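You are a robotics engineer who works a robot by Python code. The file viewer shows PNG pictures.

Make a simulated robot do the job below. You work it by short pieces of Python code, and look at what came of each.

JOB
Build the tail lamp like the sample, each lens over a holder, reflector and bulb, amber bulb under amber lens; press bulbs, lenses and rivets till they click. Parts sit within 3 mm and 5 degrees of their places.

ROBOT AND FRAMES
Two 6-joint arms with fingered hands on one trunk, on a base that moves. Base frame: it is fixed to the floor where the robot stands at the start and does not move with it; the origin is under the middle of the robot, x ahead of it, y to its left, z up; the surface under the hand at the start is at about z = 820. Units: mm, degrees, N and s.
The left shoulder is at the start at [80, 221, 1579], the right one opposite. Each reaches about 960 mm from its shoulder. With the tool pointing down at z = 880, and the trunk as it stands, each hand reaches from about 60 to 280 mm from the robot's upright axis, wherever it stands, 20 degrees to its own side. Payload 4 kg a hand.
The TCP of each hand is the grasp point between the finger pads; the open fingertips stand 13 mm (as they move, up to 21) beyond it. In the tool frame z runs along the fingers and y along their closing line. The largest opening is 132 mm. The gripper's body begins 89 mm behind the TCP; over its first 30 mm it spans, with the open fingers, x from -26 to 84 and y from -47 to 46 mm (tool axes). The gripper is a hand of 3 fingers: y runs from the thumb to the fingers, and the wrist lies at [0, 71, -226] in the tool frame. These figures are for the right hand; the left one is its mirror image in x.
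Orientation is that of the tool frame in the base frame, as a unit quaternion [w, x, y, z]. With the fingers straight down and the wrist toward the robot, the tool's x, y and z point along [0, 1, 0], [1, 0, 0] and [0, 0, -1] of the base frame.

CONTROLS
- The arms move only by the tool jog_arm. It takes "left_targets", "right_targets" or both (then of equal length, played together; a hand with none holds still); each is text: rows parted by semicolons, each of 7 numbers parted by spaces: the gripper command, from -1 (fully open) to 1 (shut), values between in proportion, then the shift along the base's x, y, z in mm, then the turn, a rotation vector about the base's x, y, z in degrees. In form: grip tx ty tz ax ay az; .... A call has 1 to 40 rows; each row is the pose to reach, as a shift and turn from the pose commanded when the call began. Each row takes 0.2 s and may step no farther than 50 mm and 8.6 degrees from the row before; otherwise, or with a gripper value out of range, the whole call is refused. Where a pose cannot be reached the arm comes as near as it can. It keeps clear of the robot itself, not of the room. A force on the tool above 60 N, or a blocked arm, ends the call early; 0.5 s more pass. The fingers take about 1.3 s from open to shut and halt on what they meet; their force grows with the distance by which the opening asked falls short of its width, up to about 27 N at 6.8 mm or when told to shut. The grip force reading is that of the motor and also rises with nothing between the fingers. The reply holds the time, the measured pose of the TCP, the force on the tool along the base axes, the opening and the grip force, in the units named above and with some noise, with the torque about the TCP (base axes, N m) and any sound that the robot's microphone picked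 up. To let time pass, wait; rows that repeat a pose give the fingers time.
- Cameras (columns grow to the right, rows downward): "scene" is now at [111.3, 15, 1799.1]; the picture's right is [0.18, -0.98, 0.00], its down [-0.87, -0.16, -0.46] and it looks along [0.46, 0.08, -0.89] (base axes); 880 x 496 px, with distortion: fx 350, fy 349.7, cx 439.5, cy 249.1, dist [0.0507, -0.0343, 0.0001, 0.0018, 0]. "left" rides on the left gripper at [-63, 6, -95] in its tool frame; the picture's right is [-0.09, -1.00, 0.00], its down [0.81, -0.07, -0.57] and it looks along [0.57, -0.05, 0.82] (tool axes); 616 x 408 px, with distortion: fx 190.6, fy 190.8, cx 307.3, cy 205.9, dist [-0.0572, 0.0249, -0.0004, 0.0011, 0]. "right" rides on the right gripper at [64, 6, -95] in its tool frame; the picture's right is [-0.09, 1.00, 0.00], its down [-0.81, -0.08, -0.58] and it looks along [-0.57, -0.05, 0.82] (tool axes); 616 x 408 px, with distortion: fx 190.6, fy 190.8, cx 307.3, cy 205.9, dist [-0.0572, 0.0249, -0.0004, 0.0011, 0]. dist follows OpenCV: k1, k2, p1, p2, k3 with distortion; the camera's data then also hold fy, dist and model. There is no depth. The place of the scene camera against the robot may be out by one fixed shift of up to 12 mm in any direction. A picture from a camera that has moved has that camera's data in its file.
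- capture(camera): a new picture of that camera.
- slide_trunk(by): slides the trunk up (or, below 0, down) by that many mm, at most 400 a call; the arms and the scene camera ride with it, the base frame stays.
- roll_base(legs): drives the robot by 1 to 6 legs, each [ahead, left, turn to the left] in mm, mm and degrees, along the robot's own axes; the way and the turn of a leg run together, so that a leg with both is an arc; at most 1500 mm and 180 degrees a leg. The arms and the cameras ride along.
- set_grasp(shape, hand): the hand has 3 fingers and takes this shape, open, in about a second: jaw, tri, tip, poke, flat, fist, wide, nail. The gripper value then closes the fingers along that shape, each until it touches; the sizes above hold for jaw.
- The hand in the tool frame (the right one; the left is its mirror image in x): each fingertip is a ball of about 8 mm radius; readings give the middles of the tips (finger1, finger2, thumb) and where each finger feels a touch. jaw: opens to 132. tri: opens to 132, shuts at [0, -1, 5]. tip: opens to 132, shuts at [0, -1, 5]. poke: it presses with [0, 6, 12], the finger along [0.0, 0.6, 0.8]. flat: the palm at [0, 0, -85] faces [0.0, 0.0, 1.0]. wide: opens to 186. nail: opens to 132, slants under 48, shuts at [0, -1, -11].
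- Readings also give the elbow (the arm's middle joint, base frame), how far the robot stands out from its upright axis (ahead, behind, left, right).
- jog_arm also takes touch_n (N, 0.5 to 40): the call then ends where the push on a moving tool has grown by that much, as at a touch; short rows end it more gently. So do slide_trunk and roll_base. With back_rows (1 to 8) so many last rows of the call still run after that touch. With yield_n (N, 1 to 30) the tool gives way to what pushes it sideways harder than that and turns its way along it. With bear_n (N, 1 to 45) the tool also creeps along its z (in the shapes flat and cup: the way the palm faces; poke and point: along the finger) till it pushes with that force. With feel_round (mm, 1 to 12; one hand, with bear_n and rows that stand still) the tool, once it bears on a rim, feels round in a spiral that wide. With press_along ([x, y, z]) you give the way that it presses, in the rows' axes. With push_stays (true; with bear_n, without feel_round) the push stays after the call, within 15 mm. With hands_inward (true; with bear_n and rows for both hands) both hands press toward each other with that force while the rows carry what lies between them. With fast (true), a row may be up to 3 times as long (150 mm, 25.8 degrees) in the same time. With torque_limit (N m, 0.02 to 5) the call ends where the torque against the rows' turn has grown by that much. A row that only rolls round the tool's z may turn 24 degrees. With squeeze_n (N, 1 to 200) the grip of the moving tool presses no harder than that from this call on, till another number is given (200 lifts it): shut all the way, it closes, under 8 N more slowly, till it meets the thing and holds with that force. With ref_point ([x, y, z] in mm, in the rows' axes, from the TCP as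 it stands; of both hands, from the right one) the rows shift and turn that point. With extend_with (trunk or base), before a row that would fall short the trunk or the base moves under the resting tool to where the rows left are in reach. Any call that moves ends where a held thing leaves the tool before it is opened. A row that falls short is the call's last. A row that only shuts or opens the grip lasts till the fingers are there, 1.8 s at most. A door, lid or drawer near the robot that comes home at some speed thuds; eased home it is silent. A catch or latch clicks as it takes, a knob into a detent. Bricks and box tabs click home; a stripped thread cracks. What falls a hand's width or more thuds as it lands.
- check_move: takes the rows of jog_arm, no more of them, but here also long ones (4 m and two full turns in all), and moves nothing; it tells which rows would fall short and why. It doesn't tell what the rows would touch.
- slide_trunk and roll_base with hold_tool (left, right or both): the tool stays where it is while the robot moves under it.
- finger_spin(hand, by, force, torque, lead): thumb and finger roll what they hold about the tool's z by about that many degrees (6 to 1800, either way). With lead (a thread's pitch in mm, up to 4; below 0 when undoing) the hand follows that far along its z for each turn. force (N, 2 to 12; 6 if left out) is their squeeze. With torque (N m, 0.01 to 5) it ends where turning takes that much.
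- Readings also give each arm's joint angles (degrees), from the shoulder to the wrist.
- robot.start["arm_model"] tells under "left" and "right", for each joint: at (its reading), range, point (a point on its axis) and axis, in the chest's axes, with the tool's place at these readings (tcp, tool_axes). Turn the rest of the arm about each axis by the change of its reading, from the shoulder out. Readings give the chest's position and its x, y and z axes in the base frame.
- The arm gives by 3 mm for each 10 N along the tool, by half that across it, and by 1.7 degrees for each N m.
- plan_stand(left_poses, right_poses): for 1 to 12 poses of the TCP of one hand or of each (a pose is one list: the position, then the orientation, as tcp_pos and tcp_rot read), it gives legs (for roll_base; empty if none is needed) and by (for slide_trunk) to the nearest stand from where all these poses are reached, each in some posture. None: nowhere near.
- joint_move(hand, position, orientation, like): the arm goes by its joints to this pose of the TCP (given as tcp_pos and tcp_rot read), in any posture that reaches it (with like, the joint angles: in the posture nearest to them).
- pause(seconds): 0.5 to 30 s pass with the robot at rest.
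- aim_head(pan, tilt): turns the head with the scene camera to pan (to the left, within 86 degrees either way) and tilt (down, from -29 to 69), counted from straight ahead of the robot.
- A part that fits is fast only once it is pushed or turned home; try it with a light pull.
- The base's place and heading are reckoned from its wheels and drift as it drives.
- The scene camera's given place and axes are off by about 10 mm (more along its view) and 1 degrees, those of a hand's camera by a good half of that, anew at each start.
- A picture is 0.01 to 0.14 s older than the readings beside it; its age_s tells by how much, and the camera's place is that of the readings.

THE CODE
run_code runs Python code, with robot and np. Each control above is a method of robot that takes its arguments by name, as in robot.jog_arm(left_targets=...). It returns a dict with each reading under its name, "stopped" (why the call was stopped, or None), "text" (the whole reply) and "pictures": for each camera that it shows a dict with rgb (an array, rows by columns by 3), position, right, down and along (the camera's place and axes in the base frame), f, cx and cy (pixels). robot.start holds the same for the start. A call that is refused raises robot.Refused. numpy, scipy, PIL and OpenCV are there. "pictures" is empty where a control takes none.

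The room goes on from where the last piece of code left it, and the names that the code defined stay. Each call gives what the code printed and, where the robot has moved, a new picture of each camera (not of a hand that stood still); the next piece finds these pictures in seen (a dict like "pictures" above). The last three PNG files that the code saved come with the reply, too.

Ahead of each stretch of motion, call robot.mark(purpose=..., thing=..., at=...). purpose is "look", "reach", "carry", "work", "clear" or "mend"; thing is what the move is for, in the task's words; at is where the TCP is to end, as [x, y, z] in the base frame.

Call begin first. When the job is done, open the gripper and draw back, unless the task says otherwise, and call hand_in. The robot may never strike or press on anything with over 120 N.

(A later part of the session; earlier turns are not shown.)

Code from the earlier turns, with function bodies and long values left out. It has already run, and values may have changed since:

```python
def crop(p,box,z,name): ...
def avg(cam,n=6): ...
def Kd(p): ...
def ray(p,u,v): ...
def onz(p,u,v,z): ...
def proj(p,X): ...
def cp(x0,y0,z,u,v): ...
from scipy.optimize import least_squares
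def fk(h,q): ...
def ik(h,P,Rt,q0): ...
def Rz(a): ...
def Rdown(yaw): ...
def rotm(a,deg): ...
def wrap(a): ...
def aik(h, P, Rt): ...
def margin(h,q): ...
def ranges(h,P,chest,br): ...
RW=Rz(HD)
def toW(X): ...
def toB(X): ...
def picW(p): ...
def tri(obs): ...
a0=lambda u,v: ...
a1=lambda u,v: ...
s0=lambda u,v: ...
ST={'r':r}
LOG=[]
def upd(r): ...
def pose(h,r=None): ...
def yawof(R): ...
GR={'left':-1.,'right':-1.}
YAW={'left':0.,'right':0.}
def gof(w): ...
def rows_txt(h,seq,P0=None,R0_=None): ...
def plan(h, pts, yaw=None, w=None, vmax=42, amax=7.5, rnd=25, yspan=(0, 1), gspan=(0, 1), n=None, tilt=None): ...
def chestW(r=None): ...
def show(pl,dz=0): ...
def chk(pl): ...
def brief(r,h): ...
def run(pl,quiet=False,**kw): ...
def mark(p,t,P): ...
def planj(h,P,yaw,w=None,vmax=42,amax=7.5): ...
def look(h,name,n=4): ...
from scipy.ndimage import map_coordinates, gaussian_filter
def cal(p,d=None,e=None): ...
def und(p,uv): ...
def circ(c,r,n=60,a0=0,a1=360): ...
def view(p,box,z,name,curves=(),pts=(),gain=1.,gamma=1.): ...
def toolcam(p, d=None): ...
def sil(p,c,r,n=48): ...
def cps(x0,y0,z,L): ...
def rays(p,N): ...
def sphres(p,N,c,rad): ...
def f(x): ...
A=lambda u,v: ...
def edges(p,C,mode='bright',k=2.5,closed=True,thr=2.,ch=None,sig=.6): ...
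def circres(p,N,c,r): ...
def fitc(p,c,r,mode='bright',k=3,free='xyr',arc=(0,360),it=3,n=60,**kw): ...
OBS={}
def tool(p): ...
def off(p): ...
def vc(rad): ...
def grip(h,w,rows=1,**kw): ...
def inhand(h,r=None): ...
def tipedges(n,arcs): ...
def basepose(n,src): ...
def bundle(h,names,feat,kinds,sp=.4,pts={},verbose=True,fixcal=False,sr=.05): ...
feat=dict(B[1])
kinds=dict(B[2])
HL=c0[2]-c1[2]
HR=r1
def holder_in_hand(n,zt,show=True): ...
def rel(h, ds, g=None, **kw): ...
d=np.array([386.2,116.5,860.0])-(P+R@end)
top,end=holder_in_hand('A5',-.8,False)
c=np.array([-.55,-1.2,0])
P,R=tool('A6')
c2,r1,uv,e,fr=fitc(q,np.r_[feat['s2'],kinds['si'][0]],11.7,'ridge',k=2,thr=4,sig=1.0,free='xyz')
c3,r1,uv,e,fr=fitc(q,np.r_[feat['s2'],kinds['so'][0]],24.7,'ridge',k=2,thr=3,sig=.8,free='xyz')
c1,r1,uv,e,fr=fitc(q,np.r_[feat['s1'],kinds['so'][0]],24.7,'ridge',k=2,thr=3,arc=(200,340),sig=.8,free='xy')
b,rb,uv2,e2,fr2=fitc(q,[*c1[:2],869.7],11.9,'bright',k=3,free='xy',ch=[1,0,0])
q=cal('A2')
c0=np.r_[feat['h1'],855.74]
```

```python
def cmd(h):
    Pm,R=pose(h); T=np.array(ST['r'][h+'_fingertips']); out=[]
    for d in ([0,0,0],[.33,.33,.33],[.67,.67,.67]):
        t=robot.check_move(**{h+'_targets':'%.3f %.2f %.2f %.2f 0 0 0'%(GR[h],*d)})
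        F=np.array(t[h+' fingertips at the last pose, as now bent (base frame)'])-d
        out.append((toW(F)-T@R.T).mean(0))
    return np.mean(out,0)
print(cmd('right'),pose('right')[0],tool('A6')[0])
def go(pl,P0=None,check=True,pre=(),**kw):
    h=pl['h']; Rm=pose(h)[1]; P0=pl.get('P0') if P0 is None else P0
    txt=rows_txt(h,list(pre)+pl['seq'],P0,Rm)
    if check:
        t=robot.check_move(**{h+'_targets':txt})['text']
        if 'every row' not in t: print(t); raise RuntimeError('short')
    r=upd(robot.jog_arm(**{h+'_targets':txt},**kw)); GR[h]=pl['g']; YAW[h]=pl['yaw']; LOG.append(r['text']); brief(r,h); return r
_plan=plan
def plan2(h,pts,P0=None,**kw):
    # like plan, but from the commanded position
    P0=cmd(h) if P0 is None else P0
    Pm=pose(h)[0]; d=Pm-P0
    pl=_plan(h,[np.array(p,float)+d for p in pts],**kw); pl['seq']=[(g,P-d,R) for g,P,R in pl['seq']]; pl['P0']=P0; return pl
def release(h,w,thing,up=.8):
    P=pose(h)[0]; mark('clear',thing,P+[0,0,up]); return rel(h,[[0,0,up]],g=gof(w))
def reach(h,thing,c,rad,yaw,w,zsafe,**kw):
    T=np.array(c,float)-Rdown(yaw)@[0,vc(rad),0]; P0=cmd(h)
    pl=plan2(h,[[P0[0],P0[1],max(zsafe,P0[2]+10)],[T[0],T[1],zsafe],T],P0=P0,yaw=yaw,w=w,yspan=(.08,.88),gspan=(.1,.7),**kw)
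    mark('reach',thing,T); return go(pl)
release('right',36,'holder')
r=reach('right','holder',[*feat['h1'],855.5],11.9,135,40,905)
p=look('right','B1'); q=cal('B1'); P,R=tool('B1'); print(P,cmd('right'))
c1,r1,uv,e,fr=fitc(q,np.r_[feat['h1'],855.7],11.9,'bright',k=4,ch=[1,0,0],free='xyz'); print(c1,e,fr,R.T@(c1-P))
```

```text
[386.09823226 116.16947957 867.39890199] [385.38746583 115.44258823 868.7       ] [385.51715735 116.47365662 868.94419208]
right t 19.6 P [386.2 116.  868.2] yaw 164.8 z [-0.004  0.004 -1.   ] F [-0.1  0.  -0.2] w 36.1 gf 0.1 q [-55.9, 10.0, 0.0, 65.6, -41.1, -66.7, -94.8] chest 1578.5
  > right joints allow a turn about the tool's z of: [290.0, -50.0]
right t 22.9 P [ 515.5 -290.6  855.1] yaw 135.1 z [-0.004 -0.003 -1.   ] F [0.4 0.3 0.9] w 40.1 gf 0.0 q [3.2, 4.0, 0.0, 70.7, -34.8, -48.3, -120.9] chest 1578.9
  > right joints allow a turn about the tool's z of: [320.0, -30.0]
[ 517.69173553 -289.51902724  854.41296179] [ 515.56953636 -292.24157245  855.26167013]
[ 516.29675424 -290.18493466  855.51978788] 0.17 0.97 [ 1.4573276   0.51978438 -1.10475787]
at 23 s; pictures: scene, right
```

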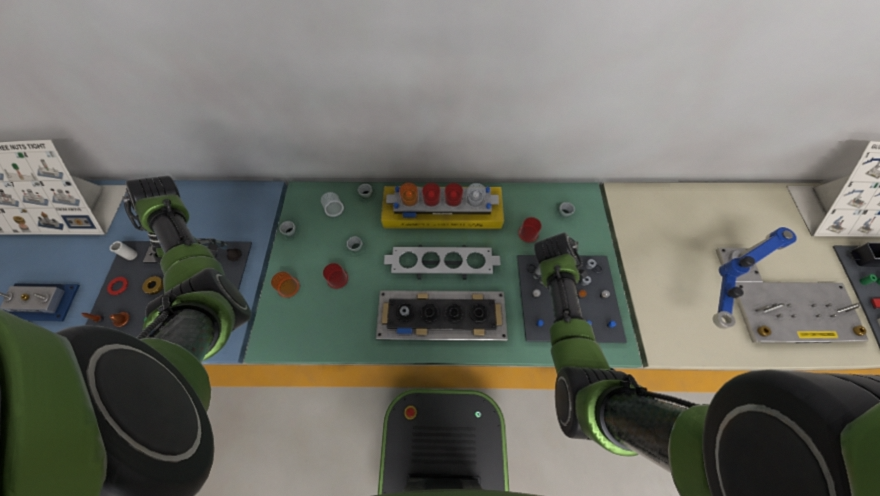

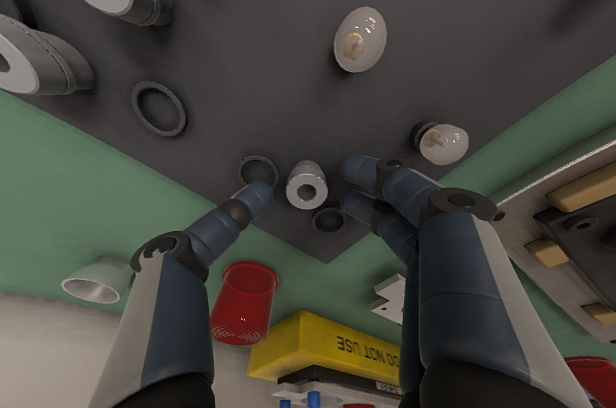

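```python
from scipy.ndimage import binary_dilation
def close_on(h,n,c,rad,sq,wmid=None,dz=0):
    P,R=tool(n); e=R.T@(np.array(c)-P)-[0,vc(rad),0]; e[2]=0; d=R@e+[0,0,dz]; print('corr',d.round(1))
    return rel(h,[d,d],g=[gof(wmid or 2*rad+8),1.],squeeze_n=sq)
def carry(h,thing,T,yaw,zsafe,zs0=None,**kw):
    P0=cmd(h); T=np.array(T,float)
    pl=plan2(h,[[P0[0],P0[1],zs0 or zsafe],[T[0],T[1],zsafe],T],P0=P0,yaw=yaw,yspan=(.08,.9),**kw)
    mark('carry',thing,T); return go(pl)
def occl(p,bright=95):
    im=gaussian_filter(p['rgb'].astype(float),(1,1,0)); m=(im[...,2]>im[...,0]+3)&(im[...,2]>=im[...,1])|(im.mean(2)>bright)
    return binary_dilation(m,iterations=2)
def locate(n,L,free=3,show=None,bright=95,d0=(0,0,0)):
    # shift of the housing model as this picture sees it
    q=cal(n); m=occl(q,bright); d=np.array(d0,float)
    for it,k in enumerate((3.5,2.5,1.5)):
        ob=[]
        for key,kd,arc in L:
            c=np.r_[feat[key],kinds[kd][0]]; rr=kinds[kd][1]
            uv=edges(q,circ(c+d,rr,60 if arc==(0,360) else 40,*arc),'ridge',k,closed=arc==(0,360),thr=2.5,sig=.9)
            uv=uv[~m[np.round(uv[:,1]).astype(int).clip(0,407),np.round(uv[:,0]).astype(int).clip(0,615)]]
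            if len(uv)>2: ob.append((c,rr,und(q,uv),uv))
        o=least_squares(lambda x:np.r_[np.concatenate([circres(q,N,c+x,rr) for c,rr,N,_ in ob]),x[2]*.6],d,loss='cauchy',f_scale=.4); d=o.x
    print('shift',d.round(2),'n',len(o.fun),'in',round(float(np.mean(np.abs(o.fun)<.7)),2))
    if show: view(q,show,6,'b.png',[circ(c+d,rr) for c,rr,_,_ in ob],[u for *_,u in ob],gain=2.2)
    return d
close_on('right','B1',c1,11.9,14)
r=carry('right','holder',np.r_[feat['s2'],885.5]-Rdown(160)@[0,2,0],160,905)
p=look('right','B2'); top,end=holder_in_hand('B2',-1.1)
FULL=(0,360); NEAR=(190,350)
d=locate('B2',[('s3','si',FULL),('s3','so',FULL),('s2','so',NEAR),('s2','si',NEAR)],show=(200,0,380,230))
P,R=tool('B2'); err=P+R@end-d-np.r_[feat['s2'],kinds['si'][0]]; print('err',err)
```

```text
corr [-0.3 -1.8  0. ]
right t 24.8 P [ 515.3 -293.5  854.6] yaw 135.1 z [-0.002 -0.002 -1.   ] F [ 0.8 -1.1 -0.6] w 18.6 gf 14.3 q [3.5, 4.0, 0.0, 70.9, -34.7, -48.2, -121.2] chest 1578.9
  > right_touch: [[7.7, 10.8, 3.5], [-7.8, 12.1, 3.9], [-2.1, -8.5, 3.0]]
  > right joints allow a turn about the tool's z of: [320.0, -30.0]
right t 27.7 P [386.6  48.5 885.5] yaw 160.1 z [ 0.005  0.002 -1.   ] F [-0.4 -0.  -0.5] w 17.4 gf 13.9 q [-50.8, 0.9, 0.0, 79.6, -40.4, -70.1, -98.4] chest 1579.3
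  > right_touch: [[8.7, 8.8, 4.3], [-8.8, 12.1, 3.7], [-1.9, -9.5, 2.8]]
  > right joints allow a turn about the tool's z of: [290.0, -50.0]
top [-1.15  2.31 -1.1 ] 0.26 0.95 [-1.11  2.13 -1.1 ] 0.2 0.7 end [-0.36  1.6  23.47] 0.13 1.0
shift [ 0.35 -1.05 -0.47] n 176 in 0.86
err [0.19488132 1.44688058 4.64547669]
at 28 s; pictures: scene, right, a.png, b.png
```

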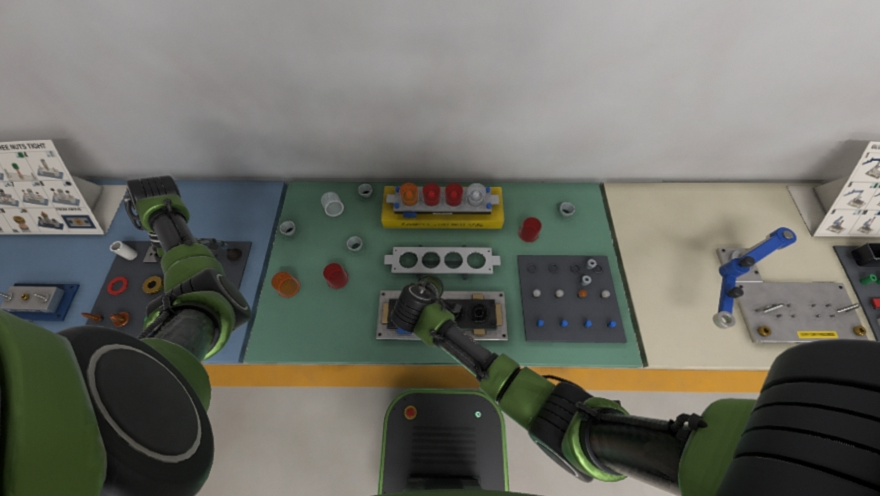

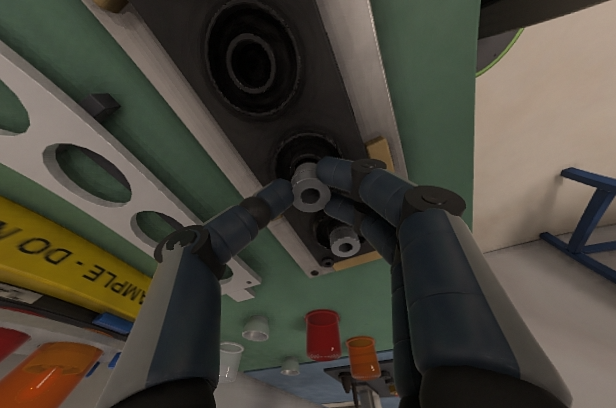

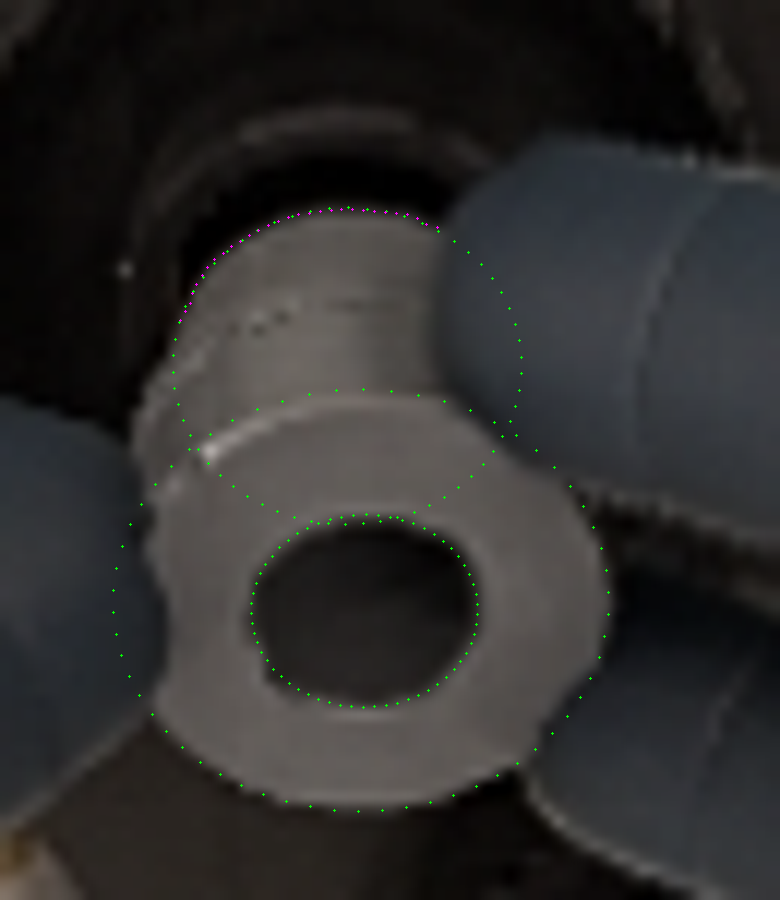

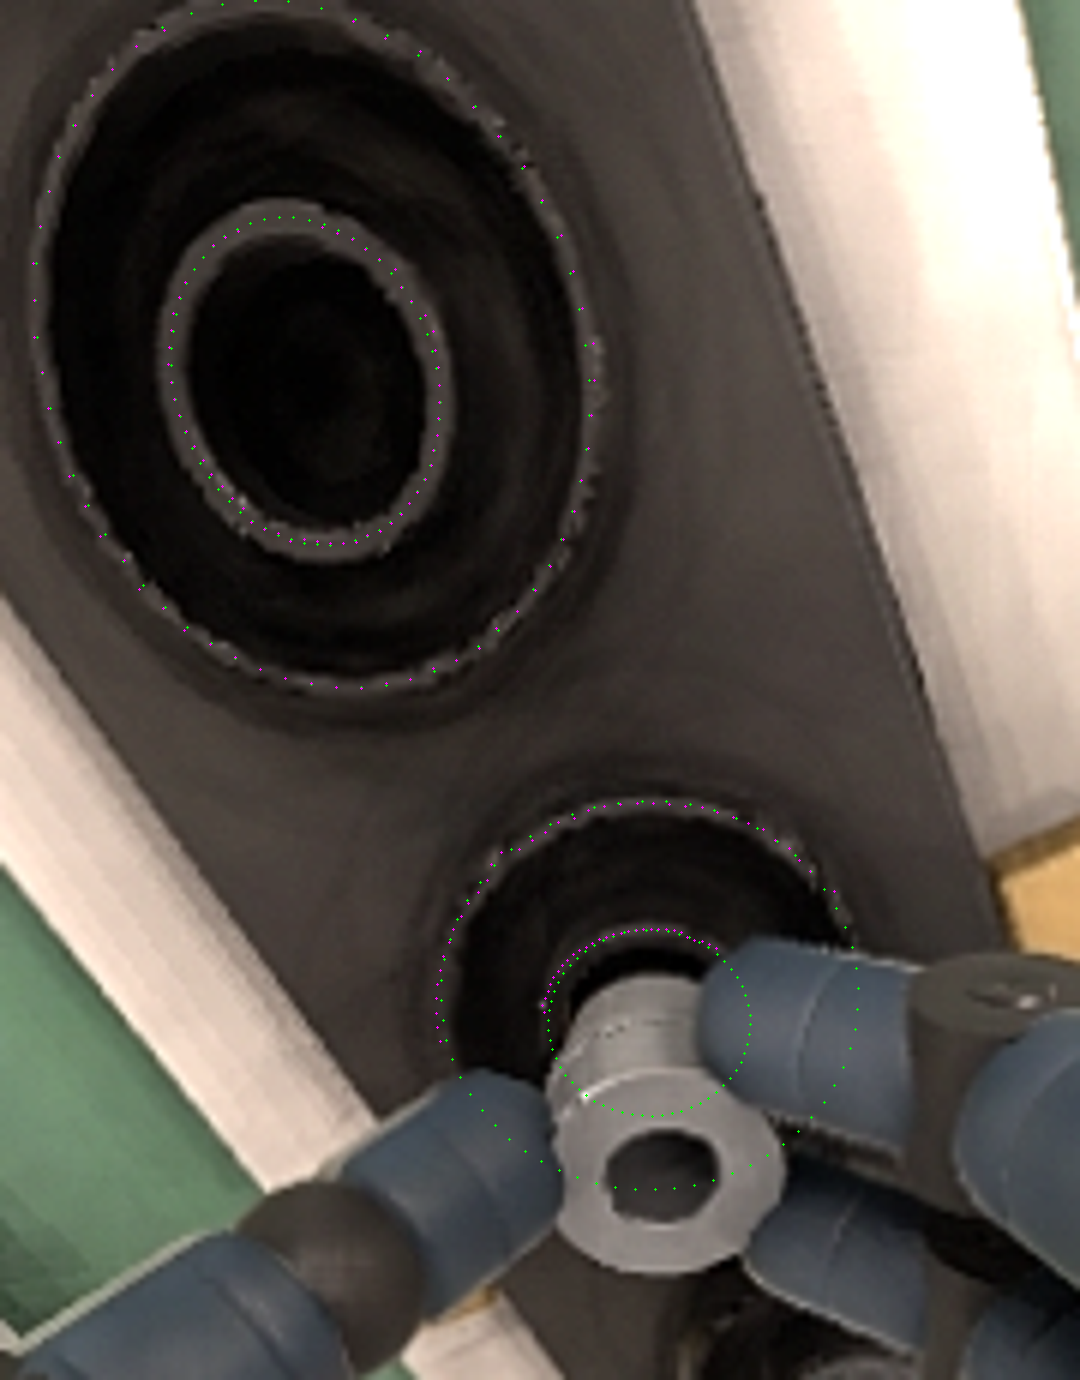

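```python
def insert(h,err,depth,step=3.5,touch=5,extra=3.):
    c=np.array([-err[0],-err[1],0]); tot=err[2]+depth+extra
    z0=min(max(err[2]-2.5,.3),step); zs=np.linspace(z0,tot,int(np.ceil((tot-z0)/step))+1)
    return rel(h,[c+[0,0,-z] for z in zs],touch_n=touch)
r=insert('right',[.2,1.2,err[2]],12.5)
p=look('right','B3'); print(tool('B3')[0]); view(cal('B3'),(250,130,390,280),6,'a.png',gain=2)
```

```text
right t 29.8 P [388.5  47.1 868.5] yaw 160.1 z [ 0.004  0.006 -1.   ] F [-0.9 -0.3  1.5] w 17.5 gf 13.8 q [-50.3, 1.6, 0.0, 76.3, -40.9, -67.7, -96.9] chest 1579.3
  > right_touch: [[9.4, 9.3, 4.5], [-8.4, 12.4, 3.7], [-0.9, -8.7, 3.0]]
  > right joints allow a turn about the tool's z of: [290.0, -50.0]
  > stopped in row 7 (right hand): the force on the tool changed by as much as was asked; the commanded pose now lies on the row's line, as far along as the tool got
  STOPPED stopped in row 7 (right hand): the force on the tool changed by as much as was asked; the commanded pose now lies on the row's line, as far along as the tool got
[390.39385556  47.86596475 869.81251138]
at 30 s; pictures: scene, right, a.png
```

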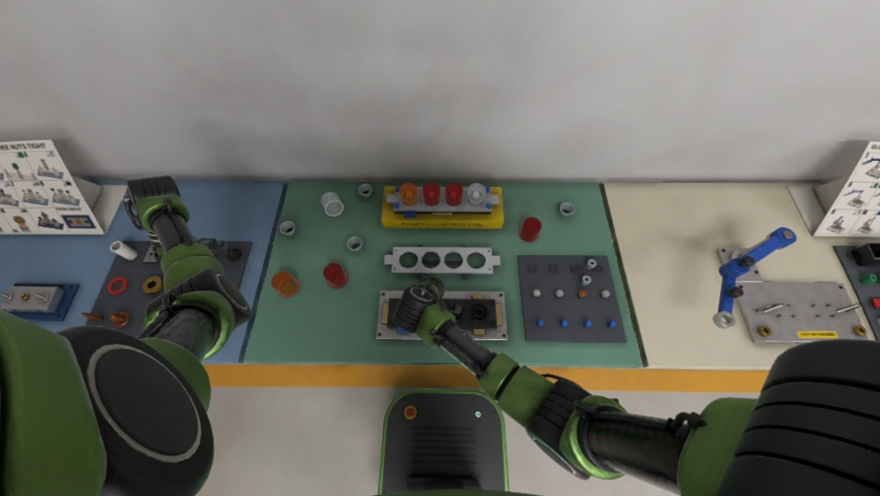

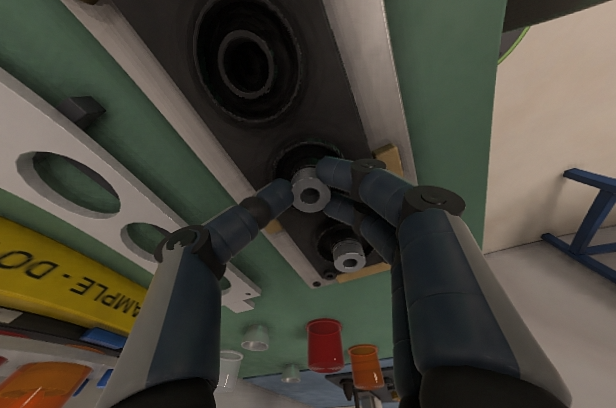

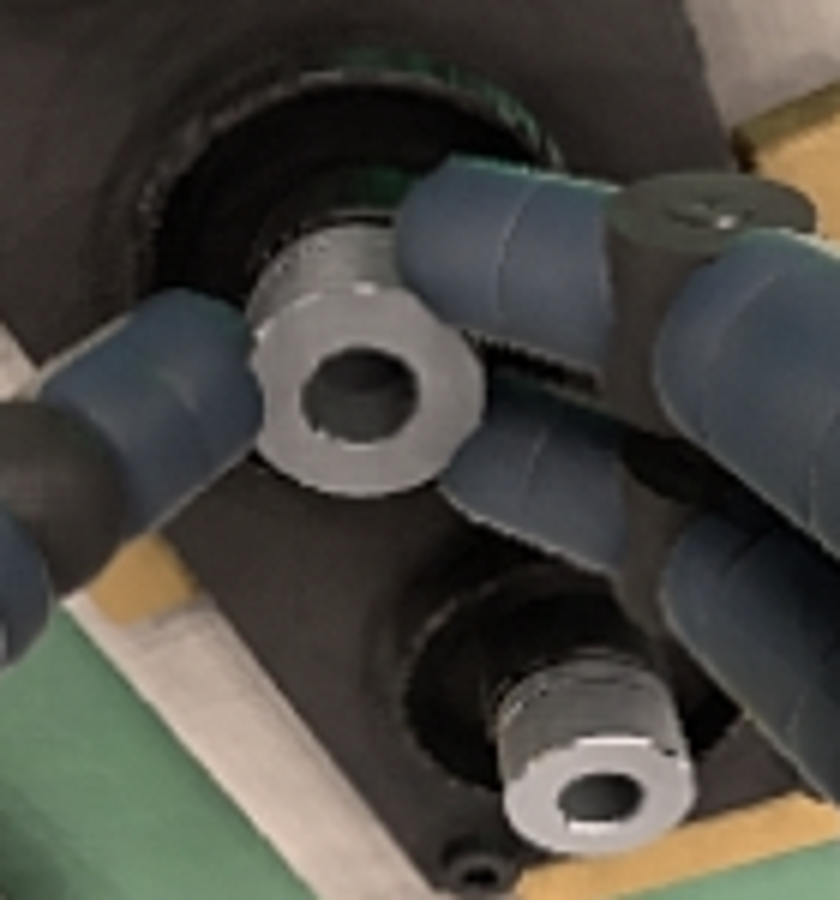

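```python
for n in ['B2','B3']:
    d=locate(n,[('s3','si',FULL),('s3','so',FULL),('s2','so',NEAR)])
    c1,r1,uv,e,fr=fitc(cal(n),np.r_[feat['s1'],870]+d,11.9,'bright',k=3,ch=[1,0,0],free='xyz'); print(n,(c1-d).round(2),e,fr)
    c1,r1,uv,e,fr=fitc(cal(n),np.r_[feat['s1'],870]+d,11.9,'bright',k=3,ch=[1,0,0],free='xy'); print(n,(c1-d).round(2),e,fr)
release('right',36,'holder',up=.3)
r=reach('right','holder',[*feat['h3'],856],11.9,95,40,905)
p=look('right','C1'); q=cal('C1'); P,R=tool('C1'); print(P,cmd('right'))
c1,r1,uv,e,fr=fitc(q,np.r_[feat['h3'],855.7],11.9,'bright',k=4,ch=[1,0,0],free='xyz'); print(c1,e,fr,R.T@(c1-P))
```

```text
shift [ 0.24 -0.97  0.05] n 147 in 0.93
B2 [385.   115.96 871.94] 0.22 0.92
B2 [385.47 118.27 870.  ] 0.24 0.95
shift [ 1.5   0.57 -0.12] n 127 in 0.9
B3 [385.62 116.14 871.62] 0.28 0.77
B3 [386.1  118.22 870.  ] 0.29 0.75
right t 31.3 P [388.6  47.  868.1] yaw 160.1 z [ 0.005  0.004 -1.   ] F [0.8 0.7 0.2] w 34.8 gf 0.1 q [-50.3, 1.6, 0.0, 76.2, -41.0, -67.7, -96.8] chest 1579.3
  > right joints allow a turn about the tool's z of: [290.0, -50.0]
right t 34.8 P [ 493.2 -401.2  854.4] yaw 95.0 z [-0.006  0.001 -1.   ] F [-0.2 -1.2  0.4] w 38.9 gf 0.0 q [15.3, 9.9, 0.0, 63.5, -41.9, -64.5, -94.6] chest 1578.2
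  > right joints allow a turn about the tool's z of: [290.0, -50.0]
[ 491.81027212 -400.37861839  855.33209675] [ 492.26141894 -399.84698681  856.75516467]
[ 492.00939799 -397.73047999  855.39039856] 0.18 0.98 [-0.42599611  2.62111454 -0.06303222]
at 35 s; pictures: scene, right
```

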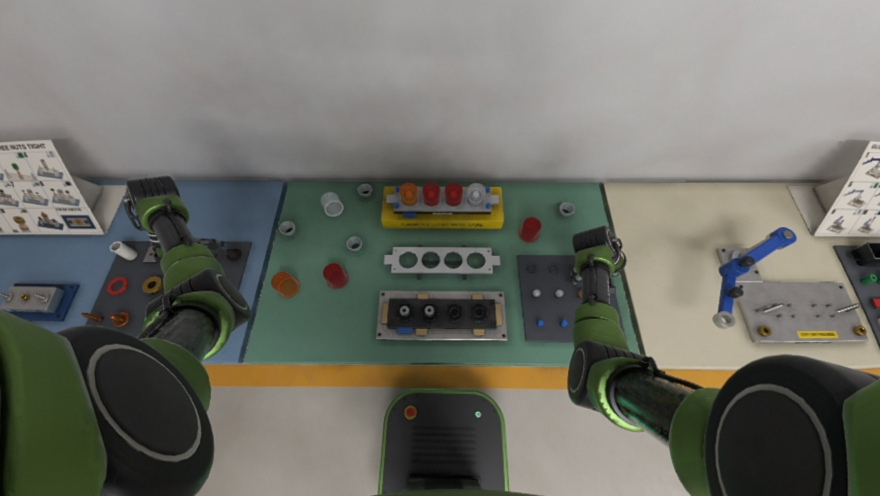

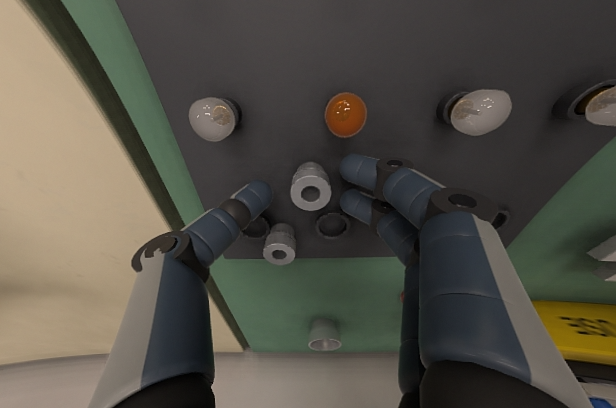

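```python
close_on('right','C1',c1,11.9,14)
r=carry('right','holder',np.r_[feat['s3'],885.5]-Rdown(150)@[0,2,0],150,905)
p=look('right','C2'); top,end=holder_in_hand('C2',-1.2)
d=locate('C2',[('s4','si',FULL),('s4','so',FULL),('s3','so',(180,340)),('s3','si',(180,340))],show=(200,0,380,230))
P,R=tool('C2'); err=P+R@end-d-np.r_[feat['s3'],kinds['si'][0]]; print('err',err)
```

```text
corr [ 0.3  1.1 -0. ]
right t 36.7 P [ 492.6 -399.3  856.4] yaw 95.0 z [-0.004 -0.001 -1.   ] F [0.1 0.7 0.1] w 16.2 gf 14.0 q [15.1, 9.9, 0.0, 63.6, -42.0, -64.7, -94.3] chest 1578.2
  > right_touch: [[7.7, 11.4, 4.5], [-7.0, 10.7, 5.3], [-1.0, -7.9, 2.7]]
  > right joints allow a turn about the tool's z of: [290.0, -50.0]
right t 39.9 P [387.4 -21.3 886.2] yaw 150.2 z [ 0.  0. -1.] F [ 1.  -0.5 -0.2] w 14.5 gf 13.6 q [-43.4, -4.8, 0.0, 86.0, -40.2, -72.5, -97.0] chest 1578.8
  > right_touch: [[7.9, 11.1, 3.4], [-7.3, 10.1, 5.2], [0.4, -9.3, 3.9]]
  > right joints allow a turn about the tool's z of: [90.0, -50.0]
top [ 1.52  2.56 -1.2 ] 0.23 0.97 [ 1.56  2.41 -1.2 ] 0.22 0.55 end [ 1.15  2.22 23.37] 0.08 1.0
shift [ 0.57 -0.81 -0.59] n 180 in 0.89
err [-0.70694001 -0.90066195  5.54431457]
at 40 s; pictures: scene, right, a.png, b.png
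```

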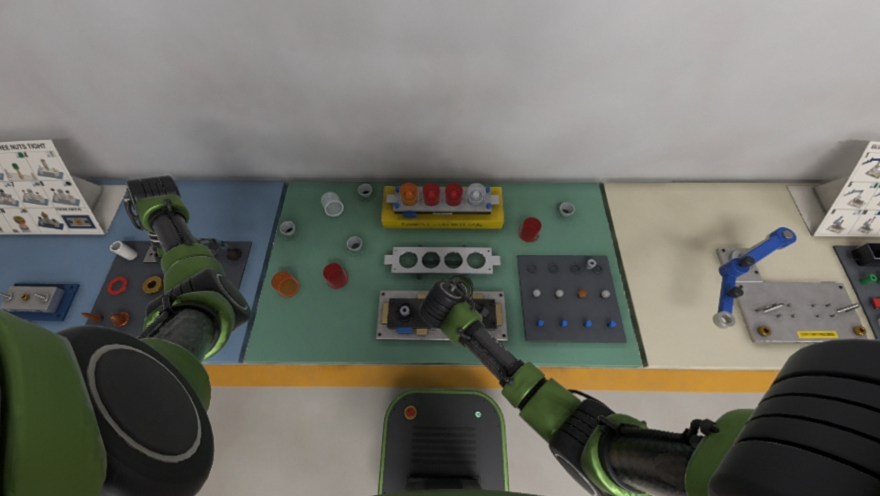

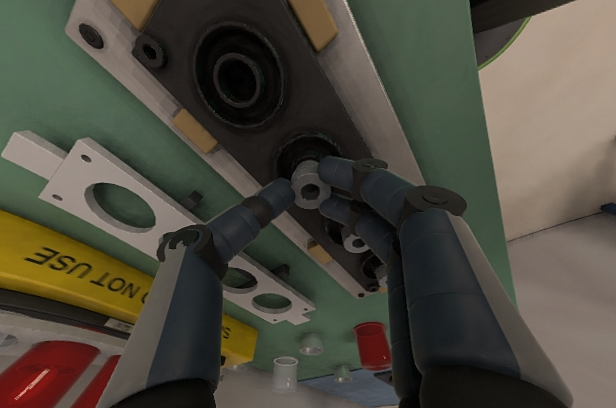

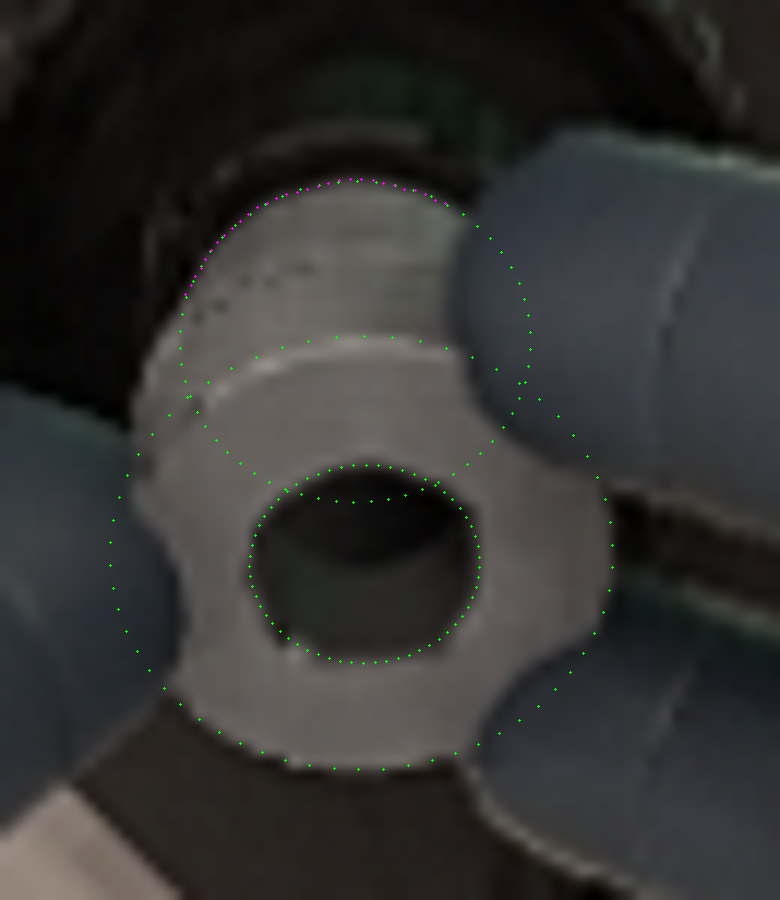

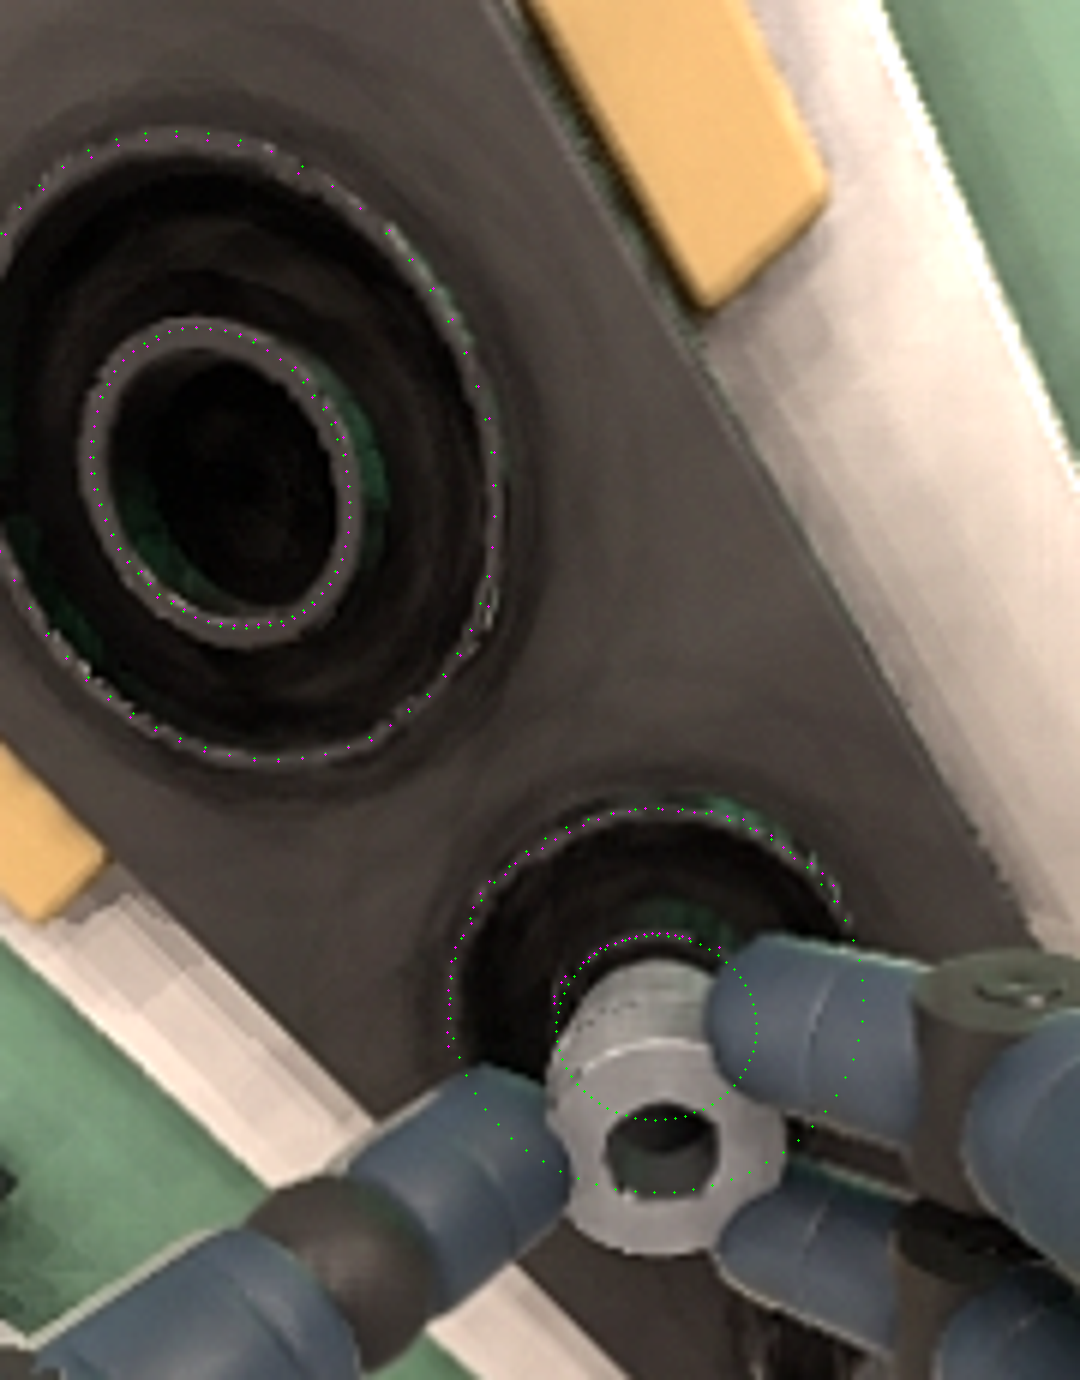

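```python
def holder_in_hand(n,zt=-1,show=False):
    q=toolcam(n)
    a,ra,uv,e,fr=fitc(q,[0,2.5,zt],5.45,'dark',k=4,free='yz'); 
    c,rc,uv3,e3,fr3=fitc(q,a+[0,0,HL],HR,'bright',k=3,free='xy',arc=(-65,35),n=30,ch=[1,0,0])
    print('top',a.round(2),e,fr,'end',c.round(2),e3,fr3)
    if show: view(q,(280,145,345,220),12,'a.png',[circ(a,ra),circ(c,rc)],[uv3],gain=1.5)
    return a,c
for n in ['A4','B2']: holder_in_hand(n)
top,end=holder_in_hand('C2',1)
P,R=tool('C2'); err=P+R@end-d-np.r_[feat['s3'],kinds['si'][0]]; print('err',err)
r=insert('right',err,11)
p=look('right','C3'); print(tool('C3')[0]); view(cal('C3'),(250,130,390,280),6,'a.png',gain=2)
```

```text
top [ 0.    3.11 -2.43] 0.28 0.92 end [ 0.57  2.22 22.14] 0.08 1.0
top [ 0.    2.4  -2.81] 0.24 0.92 end [ 0.32  1.7  21.76] 0.12 1.0
top [0.   2.45 1.34] 0.17 0.88 end [ 0.18  2.06 25.91] 0.09 1.0
err [-0.08393687 -0.14464832  3.00807404]
right t 41.5 P [389.3 -20.4 871.2] yaw 150.2 z [ 0.002  0.001 -1.   ] F [-0.5 -1.2  4. ] w 14.4 gf 13.8 q [-43.5, -3.9, 0.0, 82.4, -40.8, -70.4, -95.1] chest 1578.9
  > right_touch: [[8.5, 11.3, 4.0], [-7.0, 10.1, 4.6], [-0.1, -9.4, 3.9]]
  > right joints allow a turn about the tool's z of: [290.0, -50.0]
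[389.86647114 -19.73075104 870.54558806]
at 41 s; pictures: scene, right, a.png
```

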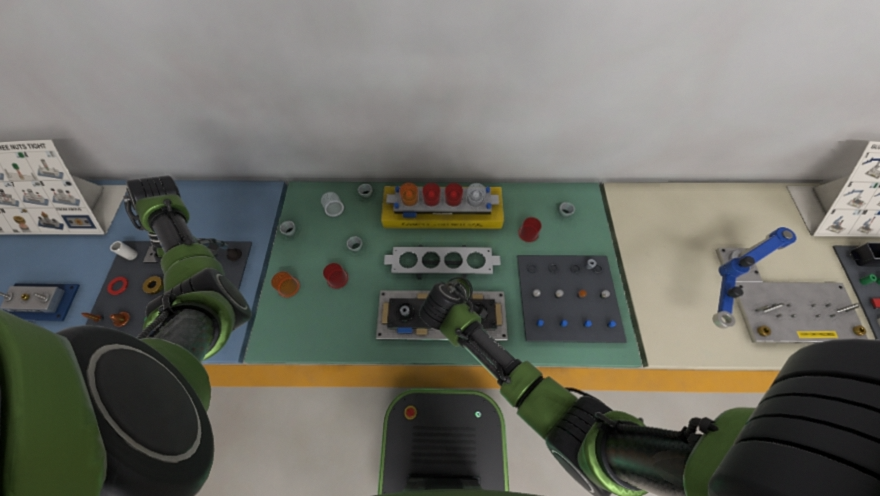

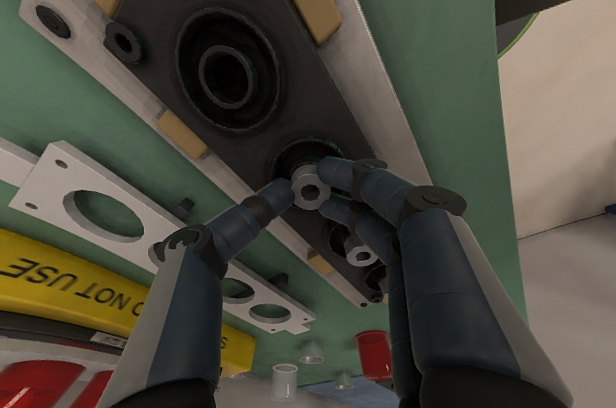

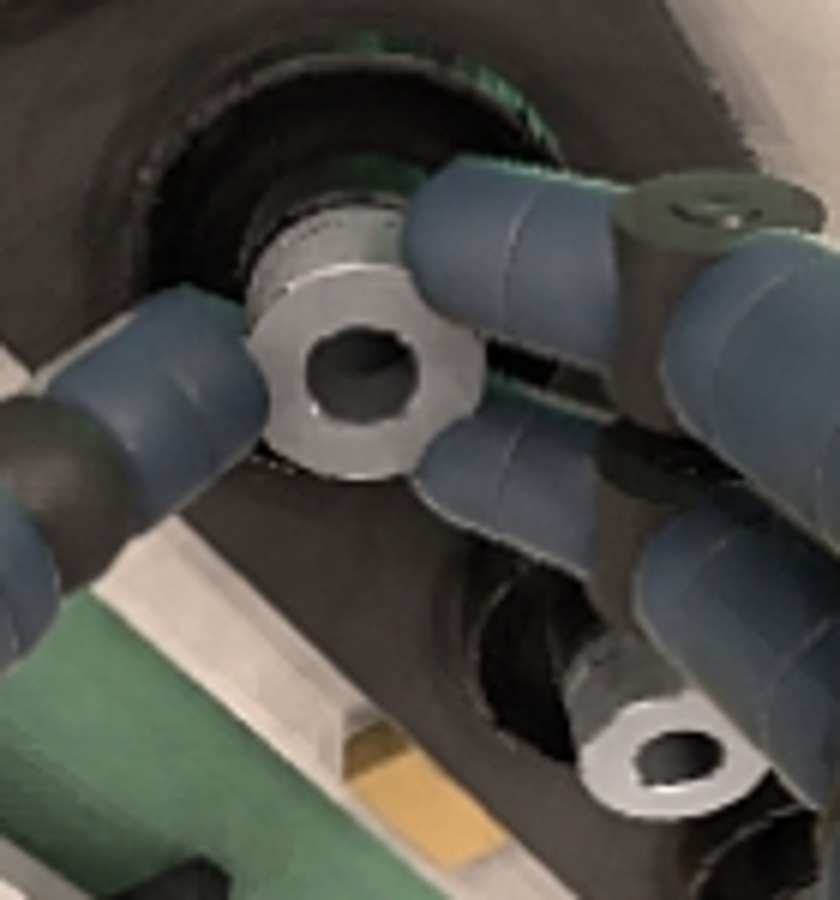

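```python
release('right',36,'holder',up=1.)
r=reach('right','holder',[*feat['h4'],855],11.9,118,40,905)
p=look('right','D1'); q=cal('D1'); P,R=tool('D1'); print(P,cmd('right'))
c1,r1,uv,e,fr=fitc(q,np.r_[feat['h4'],855.7],11.9,'bright',k=4,ch=[1,0,0],free='xyz'); print(c1,e,fr,R.T@(c1-P))
if fr>.85 and np.linalg.norm((R.T@(c1-P))-[0,1.6,-1])<4:
    close_on('right','D1',c1,11.9,14)
    r=carry('right','holder',np.r_[feat['s4'],885.5]-Rdown(145)@[0,2,0],145,903)
    p=look('right','D2'); top,end=holder_in_hand('D2',-1,True)
    d=locate('D2',[('s4','so',(130,345)),('s4','si',(170,340))],show=(220,70,400,260))
    P,R=tool('D2'); err=P+R@end-d-np.r_[feat['s4'],kinds['si'][0]]; print('err',err)
```

```text
right t 42.2 P [389.3 -20.  869.7] yaw 150.2 z [ 0.  0. -1.] F [-0.3 -0.1 -0.4] w 20.0 gf 0.0 q [-43.5, -3.9, 0.0, 82.2, -40.8, -70.3, -95.0] chest 1578.7
  > right joints allow a turn about the tool's z of: [290.0, -50.0]
right t 45.7 P [ 546.4 -421.3  853. ] yaw 117.9 z [ 0.    -0.002 -1.   ] F [-0.6  0.4  0.7] w 39.4 gf 0.0 q [18.0, 16.4, 0.0, 54.0, -38.3, -46.2, -114.6] chest 1580.7
  > right joints allow a turn about the tool's z of: [50.0, -30.0]
[ 546.81420953 -421.28443135  853.35982538] [ 545.60880347 -423.47753258  854.81689835]
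[ 544.82327266 -421.52163682  855.73569643] 0.17 0.97 [ 1.87576225  0.72076463 -2.37210321]
corr [-1.3 -1.6  0. ]
right t 47.3 P [ 544.2 -424.5  852.9] yaw 118.0 z [ 0.    -0.002 -1.   ] F [-0.3  0.9 -0.1] w 15.4 gf 14.1 q [18.4, 16.2, 0.0, 54.3, -38.2, -46.0, -115.0] chest 1580.7
  > right_touch: [[7.9, 9.8, 4.9], [-7.6, 11.9, 5.1], [-0.8, -8.9, 2.8]]
  > right joints allow a turn about the tool's z of: [60.0, -30.0]
right t 50.2 P [389.6 -89.  885.2] yaw 145.0 z [-0.003  0.003 -1.   ] F [-0.  -0.3  0.4] w 15.5 gf 14.3 q [-34.3, -10.1, 0.0, 90.9, -39.8, -69.8, -99.9] chest 1578.7
  > right_touch: [[7.9, 9.2, 5.0], [-7.0, 11.2, 5.2], [-1.8, -9.1, 3.9]]
  > right joints allow a turn about the tool's z of: [90.0, -50.0]
top [ 0.    2.33 -2.63] 0.16 1.0 end [-2.000e-02  1.550e+00  2.194e+01] 0.1 1.0
shift [ 0.62 -0.84 -0.16] n 55 in 0.78
err [1.6870287  0.90590985 5.55852871]
at 50 s; pictures: scene, right, a.png, b.png
```

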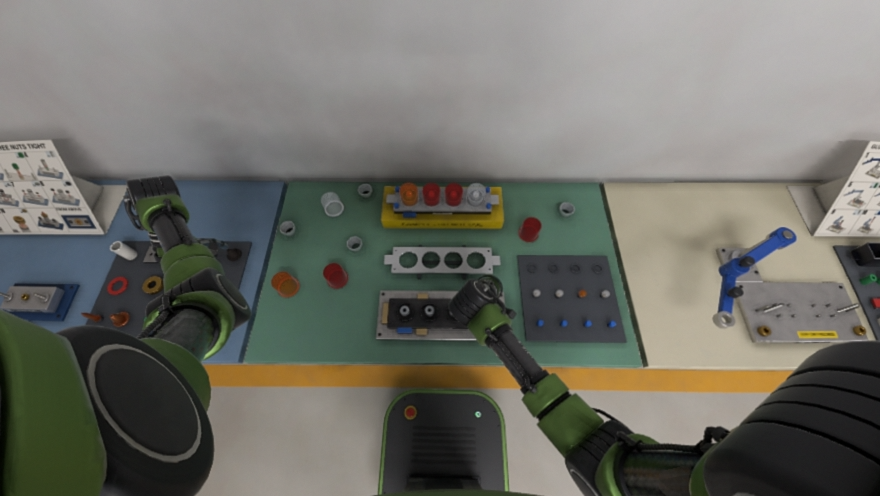

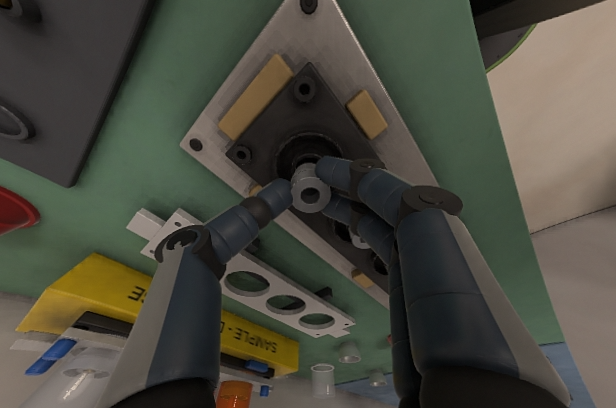

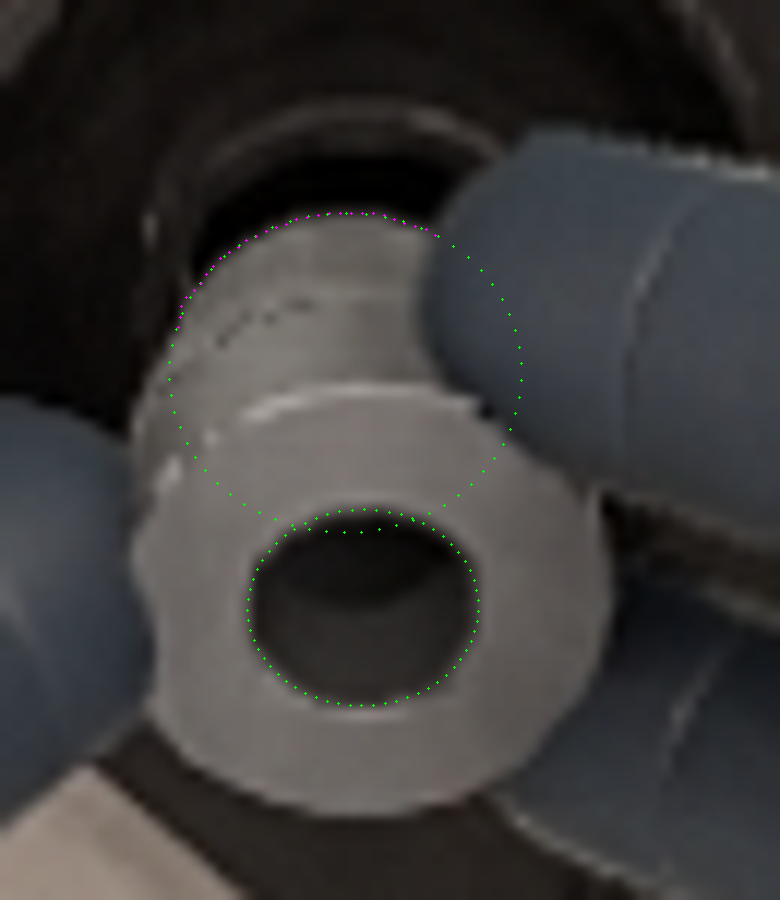

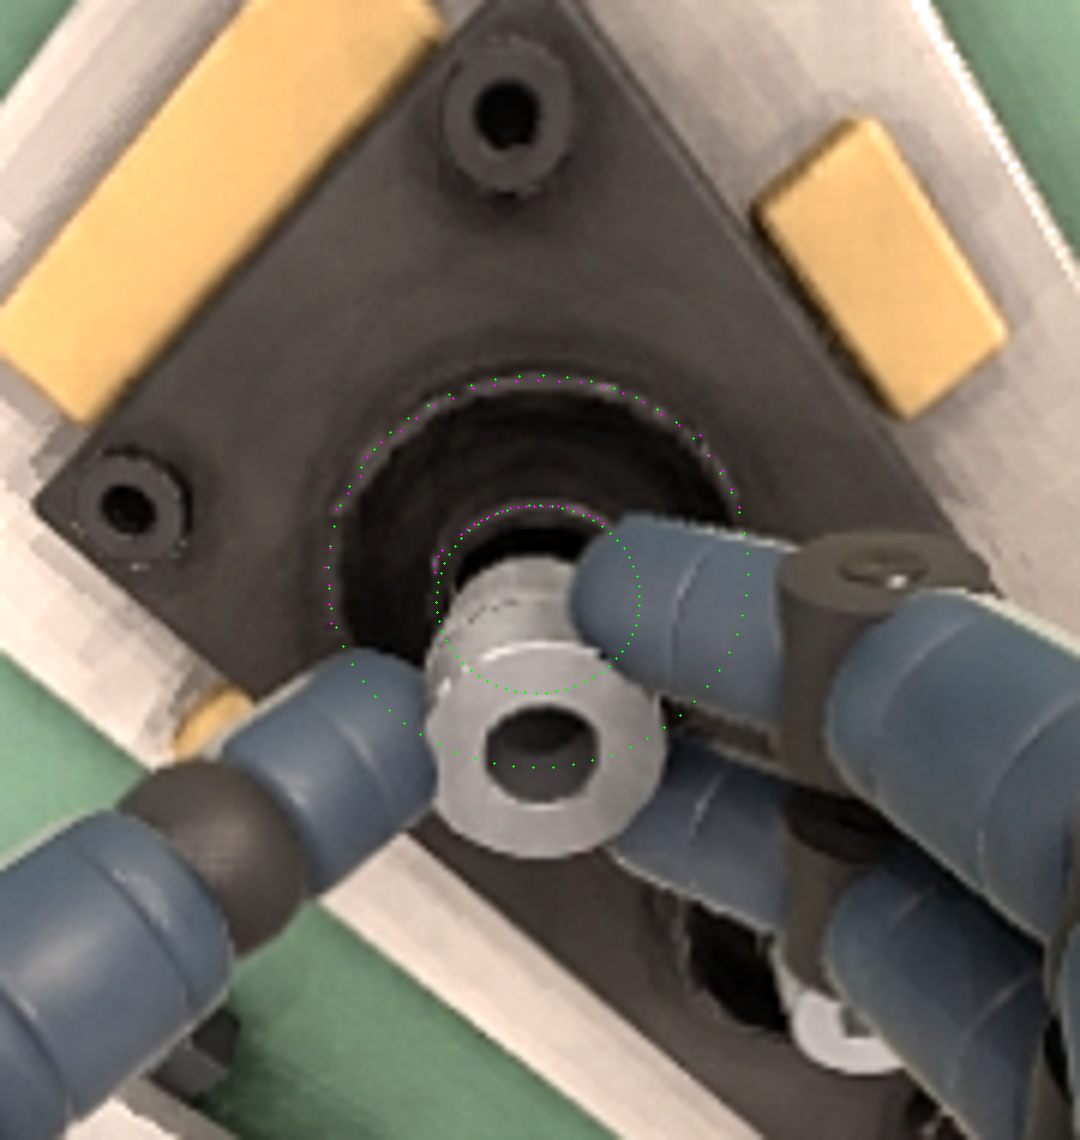

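```python
r=insert('right',err*[.9,1,1],11)
p=look('right','D3'); print(tool('D3')[0]); view(cal('D3'),(250,130,390,280),5,'a.png',gain=2)
view(cal('B2'),(200,290,400,400),7,'b.png',gain=1.5)
view(cal('C1'),(170,70,530,370),4,'c.png',gain=1.3)
```

```text
right t 52.2 P [387.5 -89.  868.7] yaw 145.0 z [-0.003  0.003 -1.   ] F [-1.3  0.8  1.9] w 14.8 gf 14.0 q [-34.2, -9.6, 0.0, 87.7, -40.4, -67.7, -98.1] chest 1578.7
  > right_touch: [[7.5, 9.8, 5.8], [-7.3, 10.7, 5.0], [-0.5, -9.2, 4.3]]
  > right joints allow a turn about the tool's z of: [100.0, -50.0]
  > stopped in row 6 (right hand): the force on the tool changed by as much as was asked; the commanded pose now lies on the row's line, as far along as the tool got
  STOPPED stopped in row 6 (right hand): the force on the tool changed by as much as was asked; the commanded pose now lies on the row's line, as far along as the tool got
[388.72899122 -89.26279603 869.49329395]
at 52 s; pictures: scene, right, a.png, b.png, c.png
```

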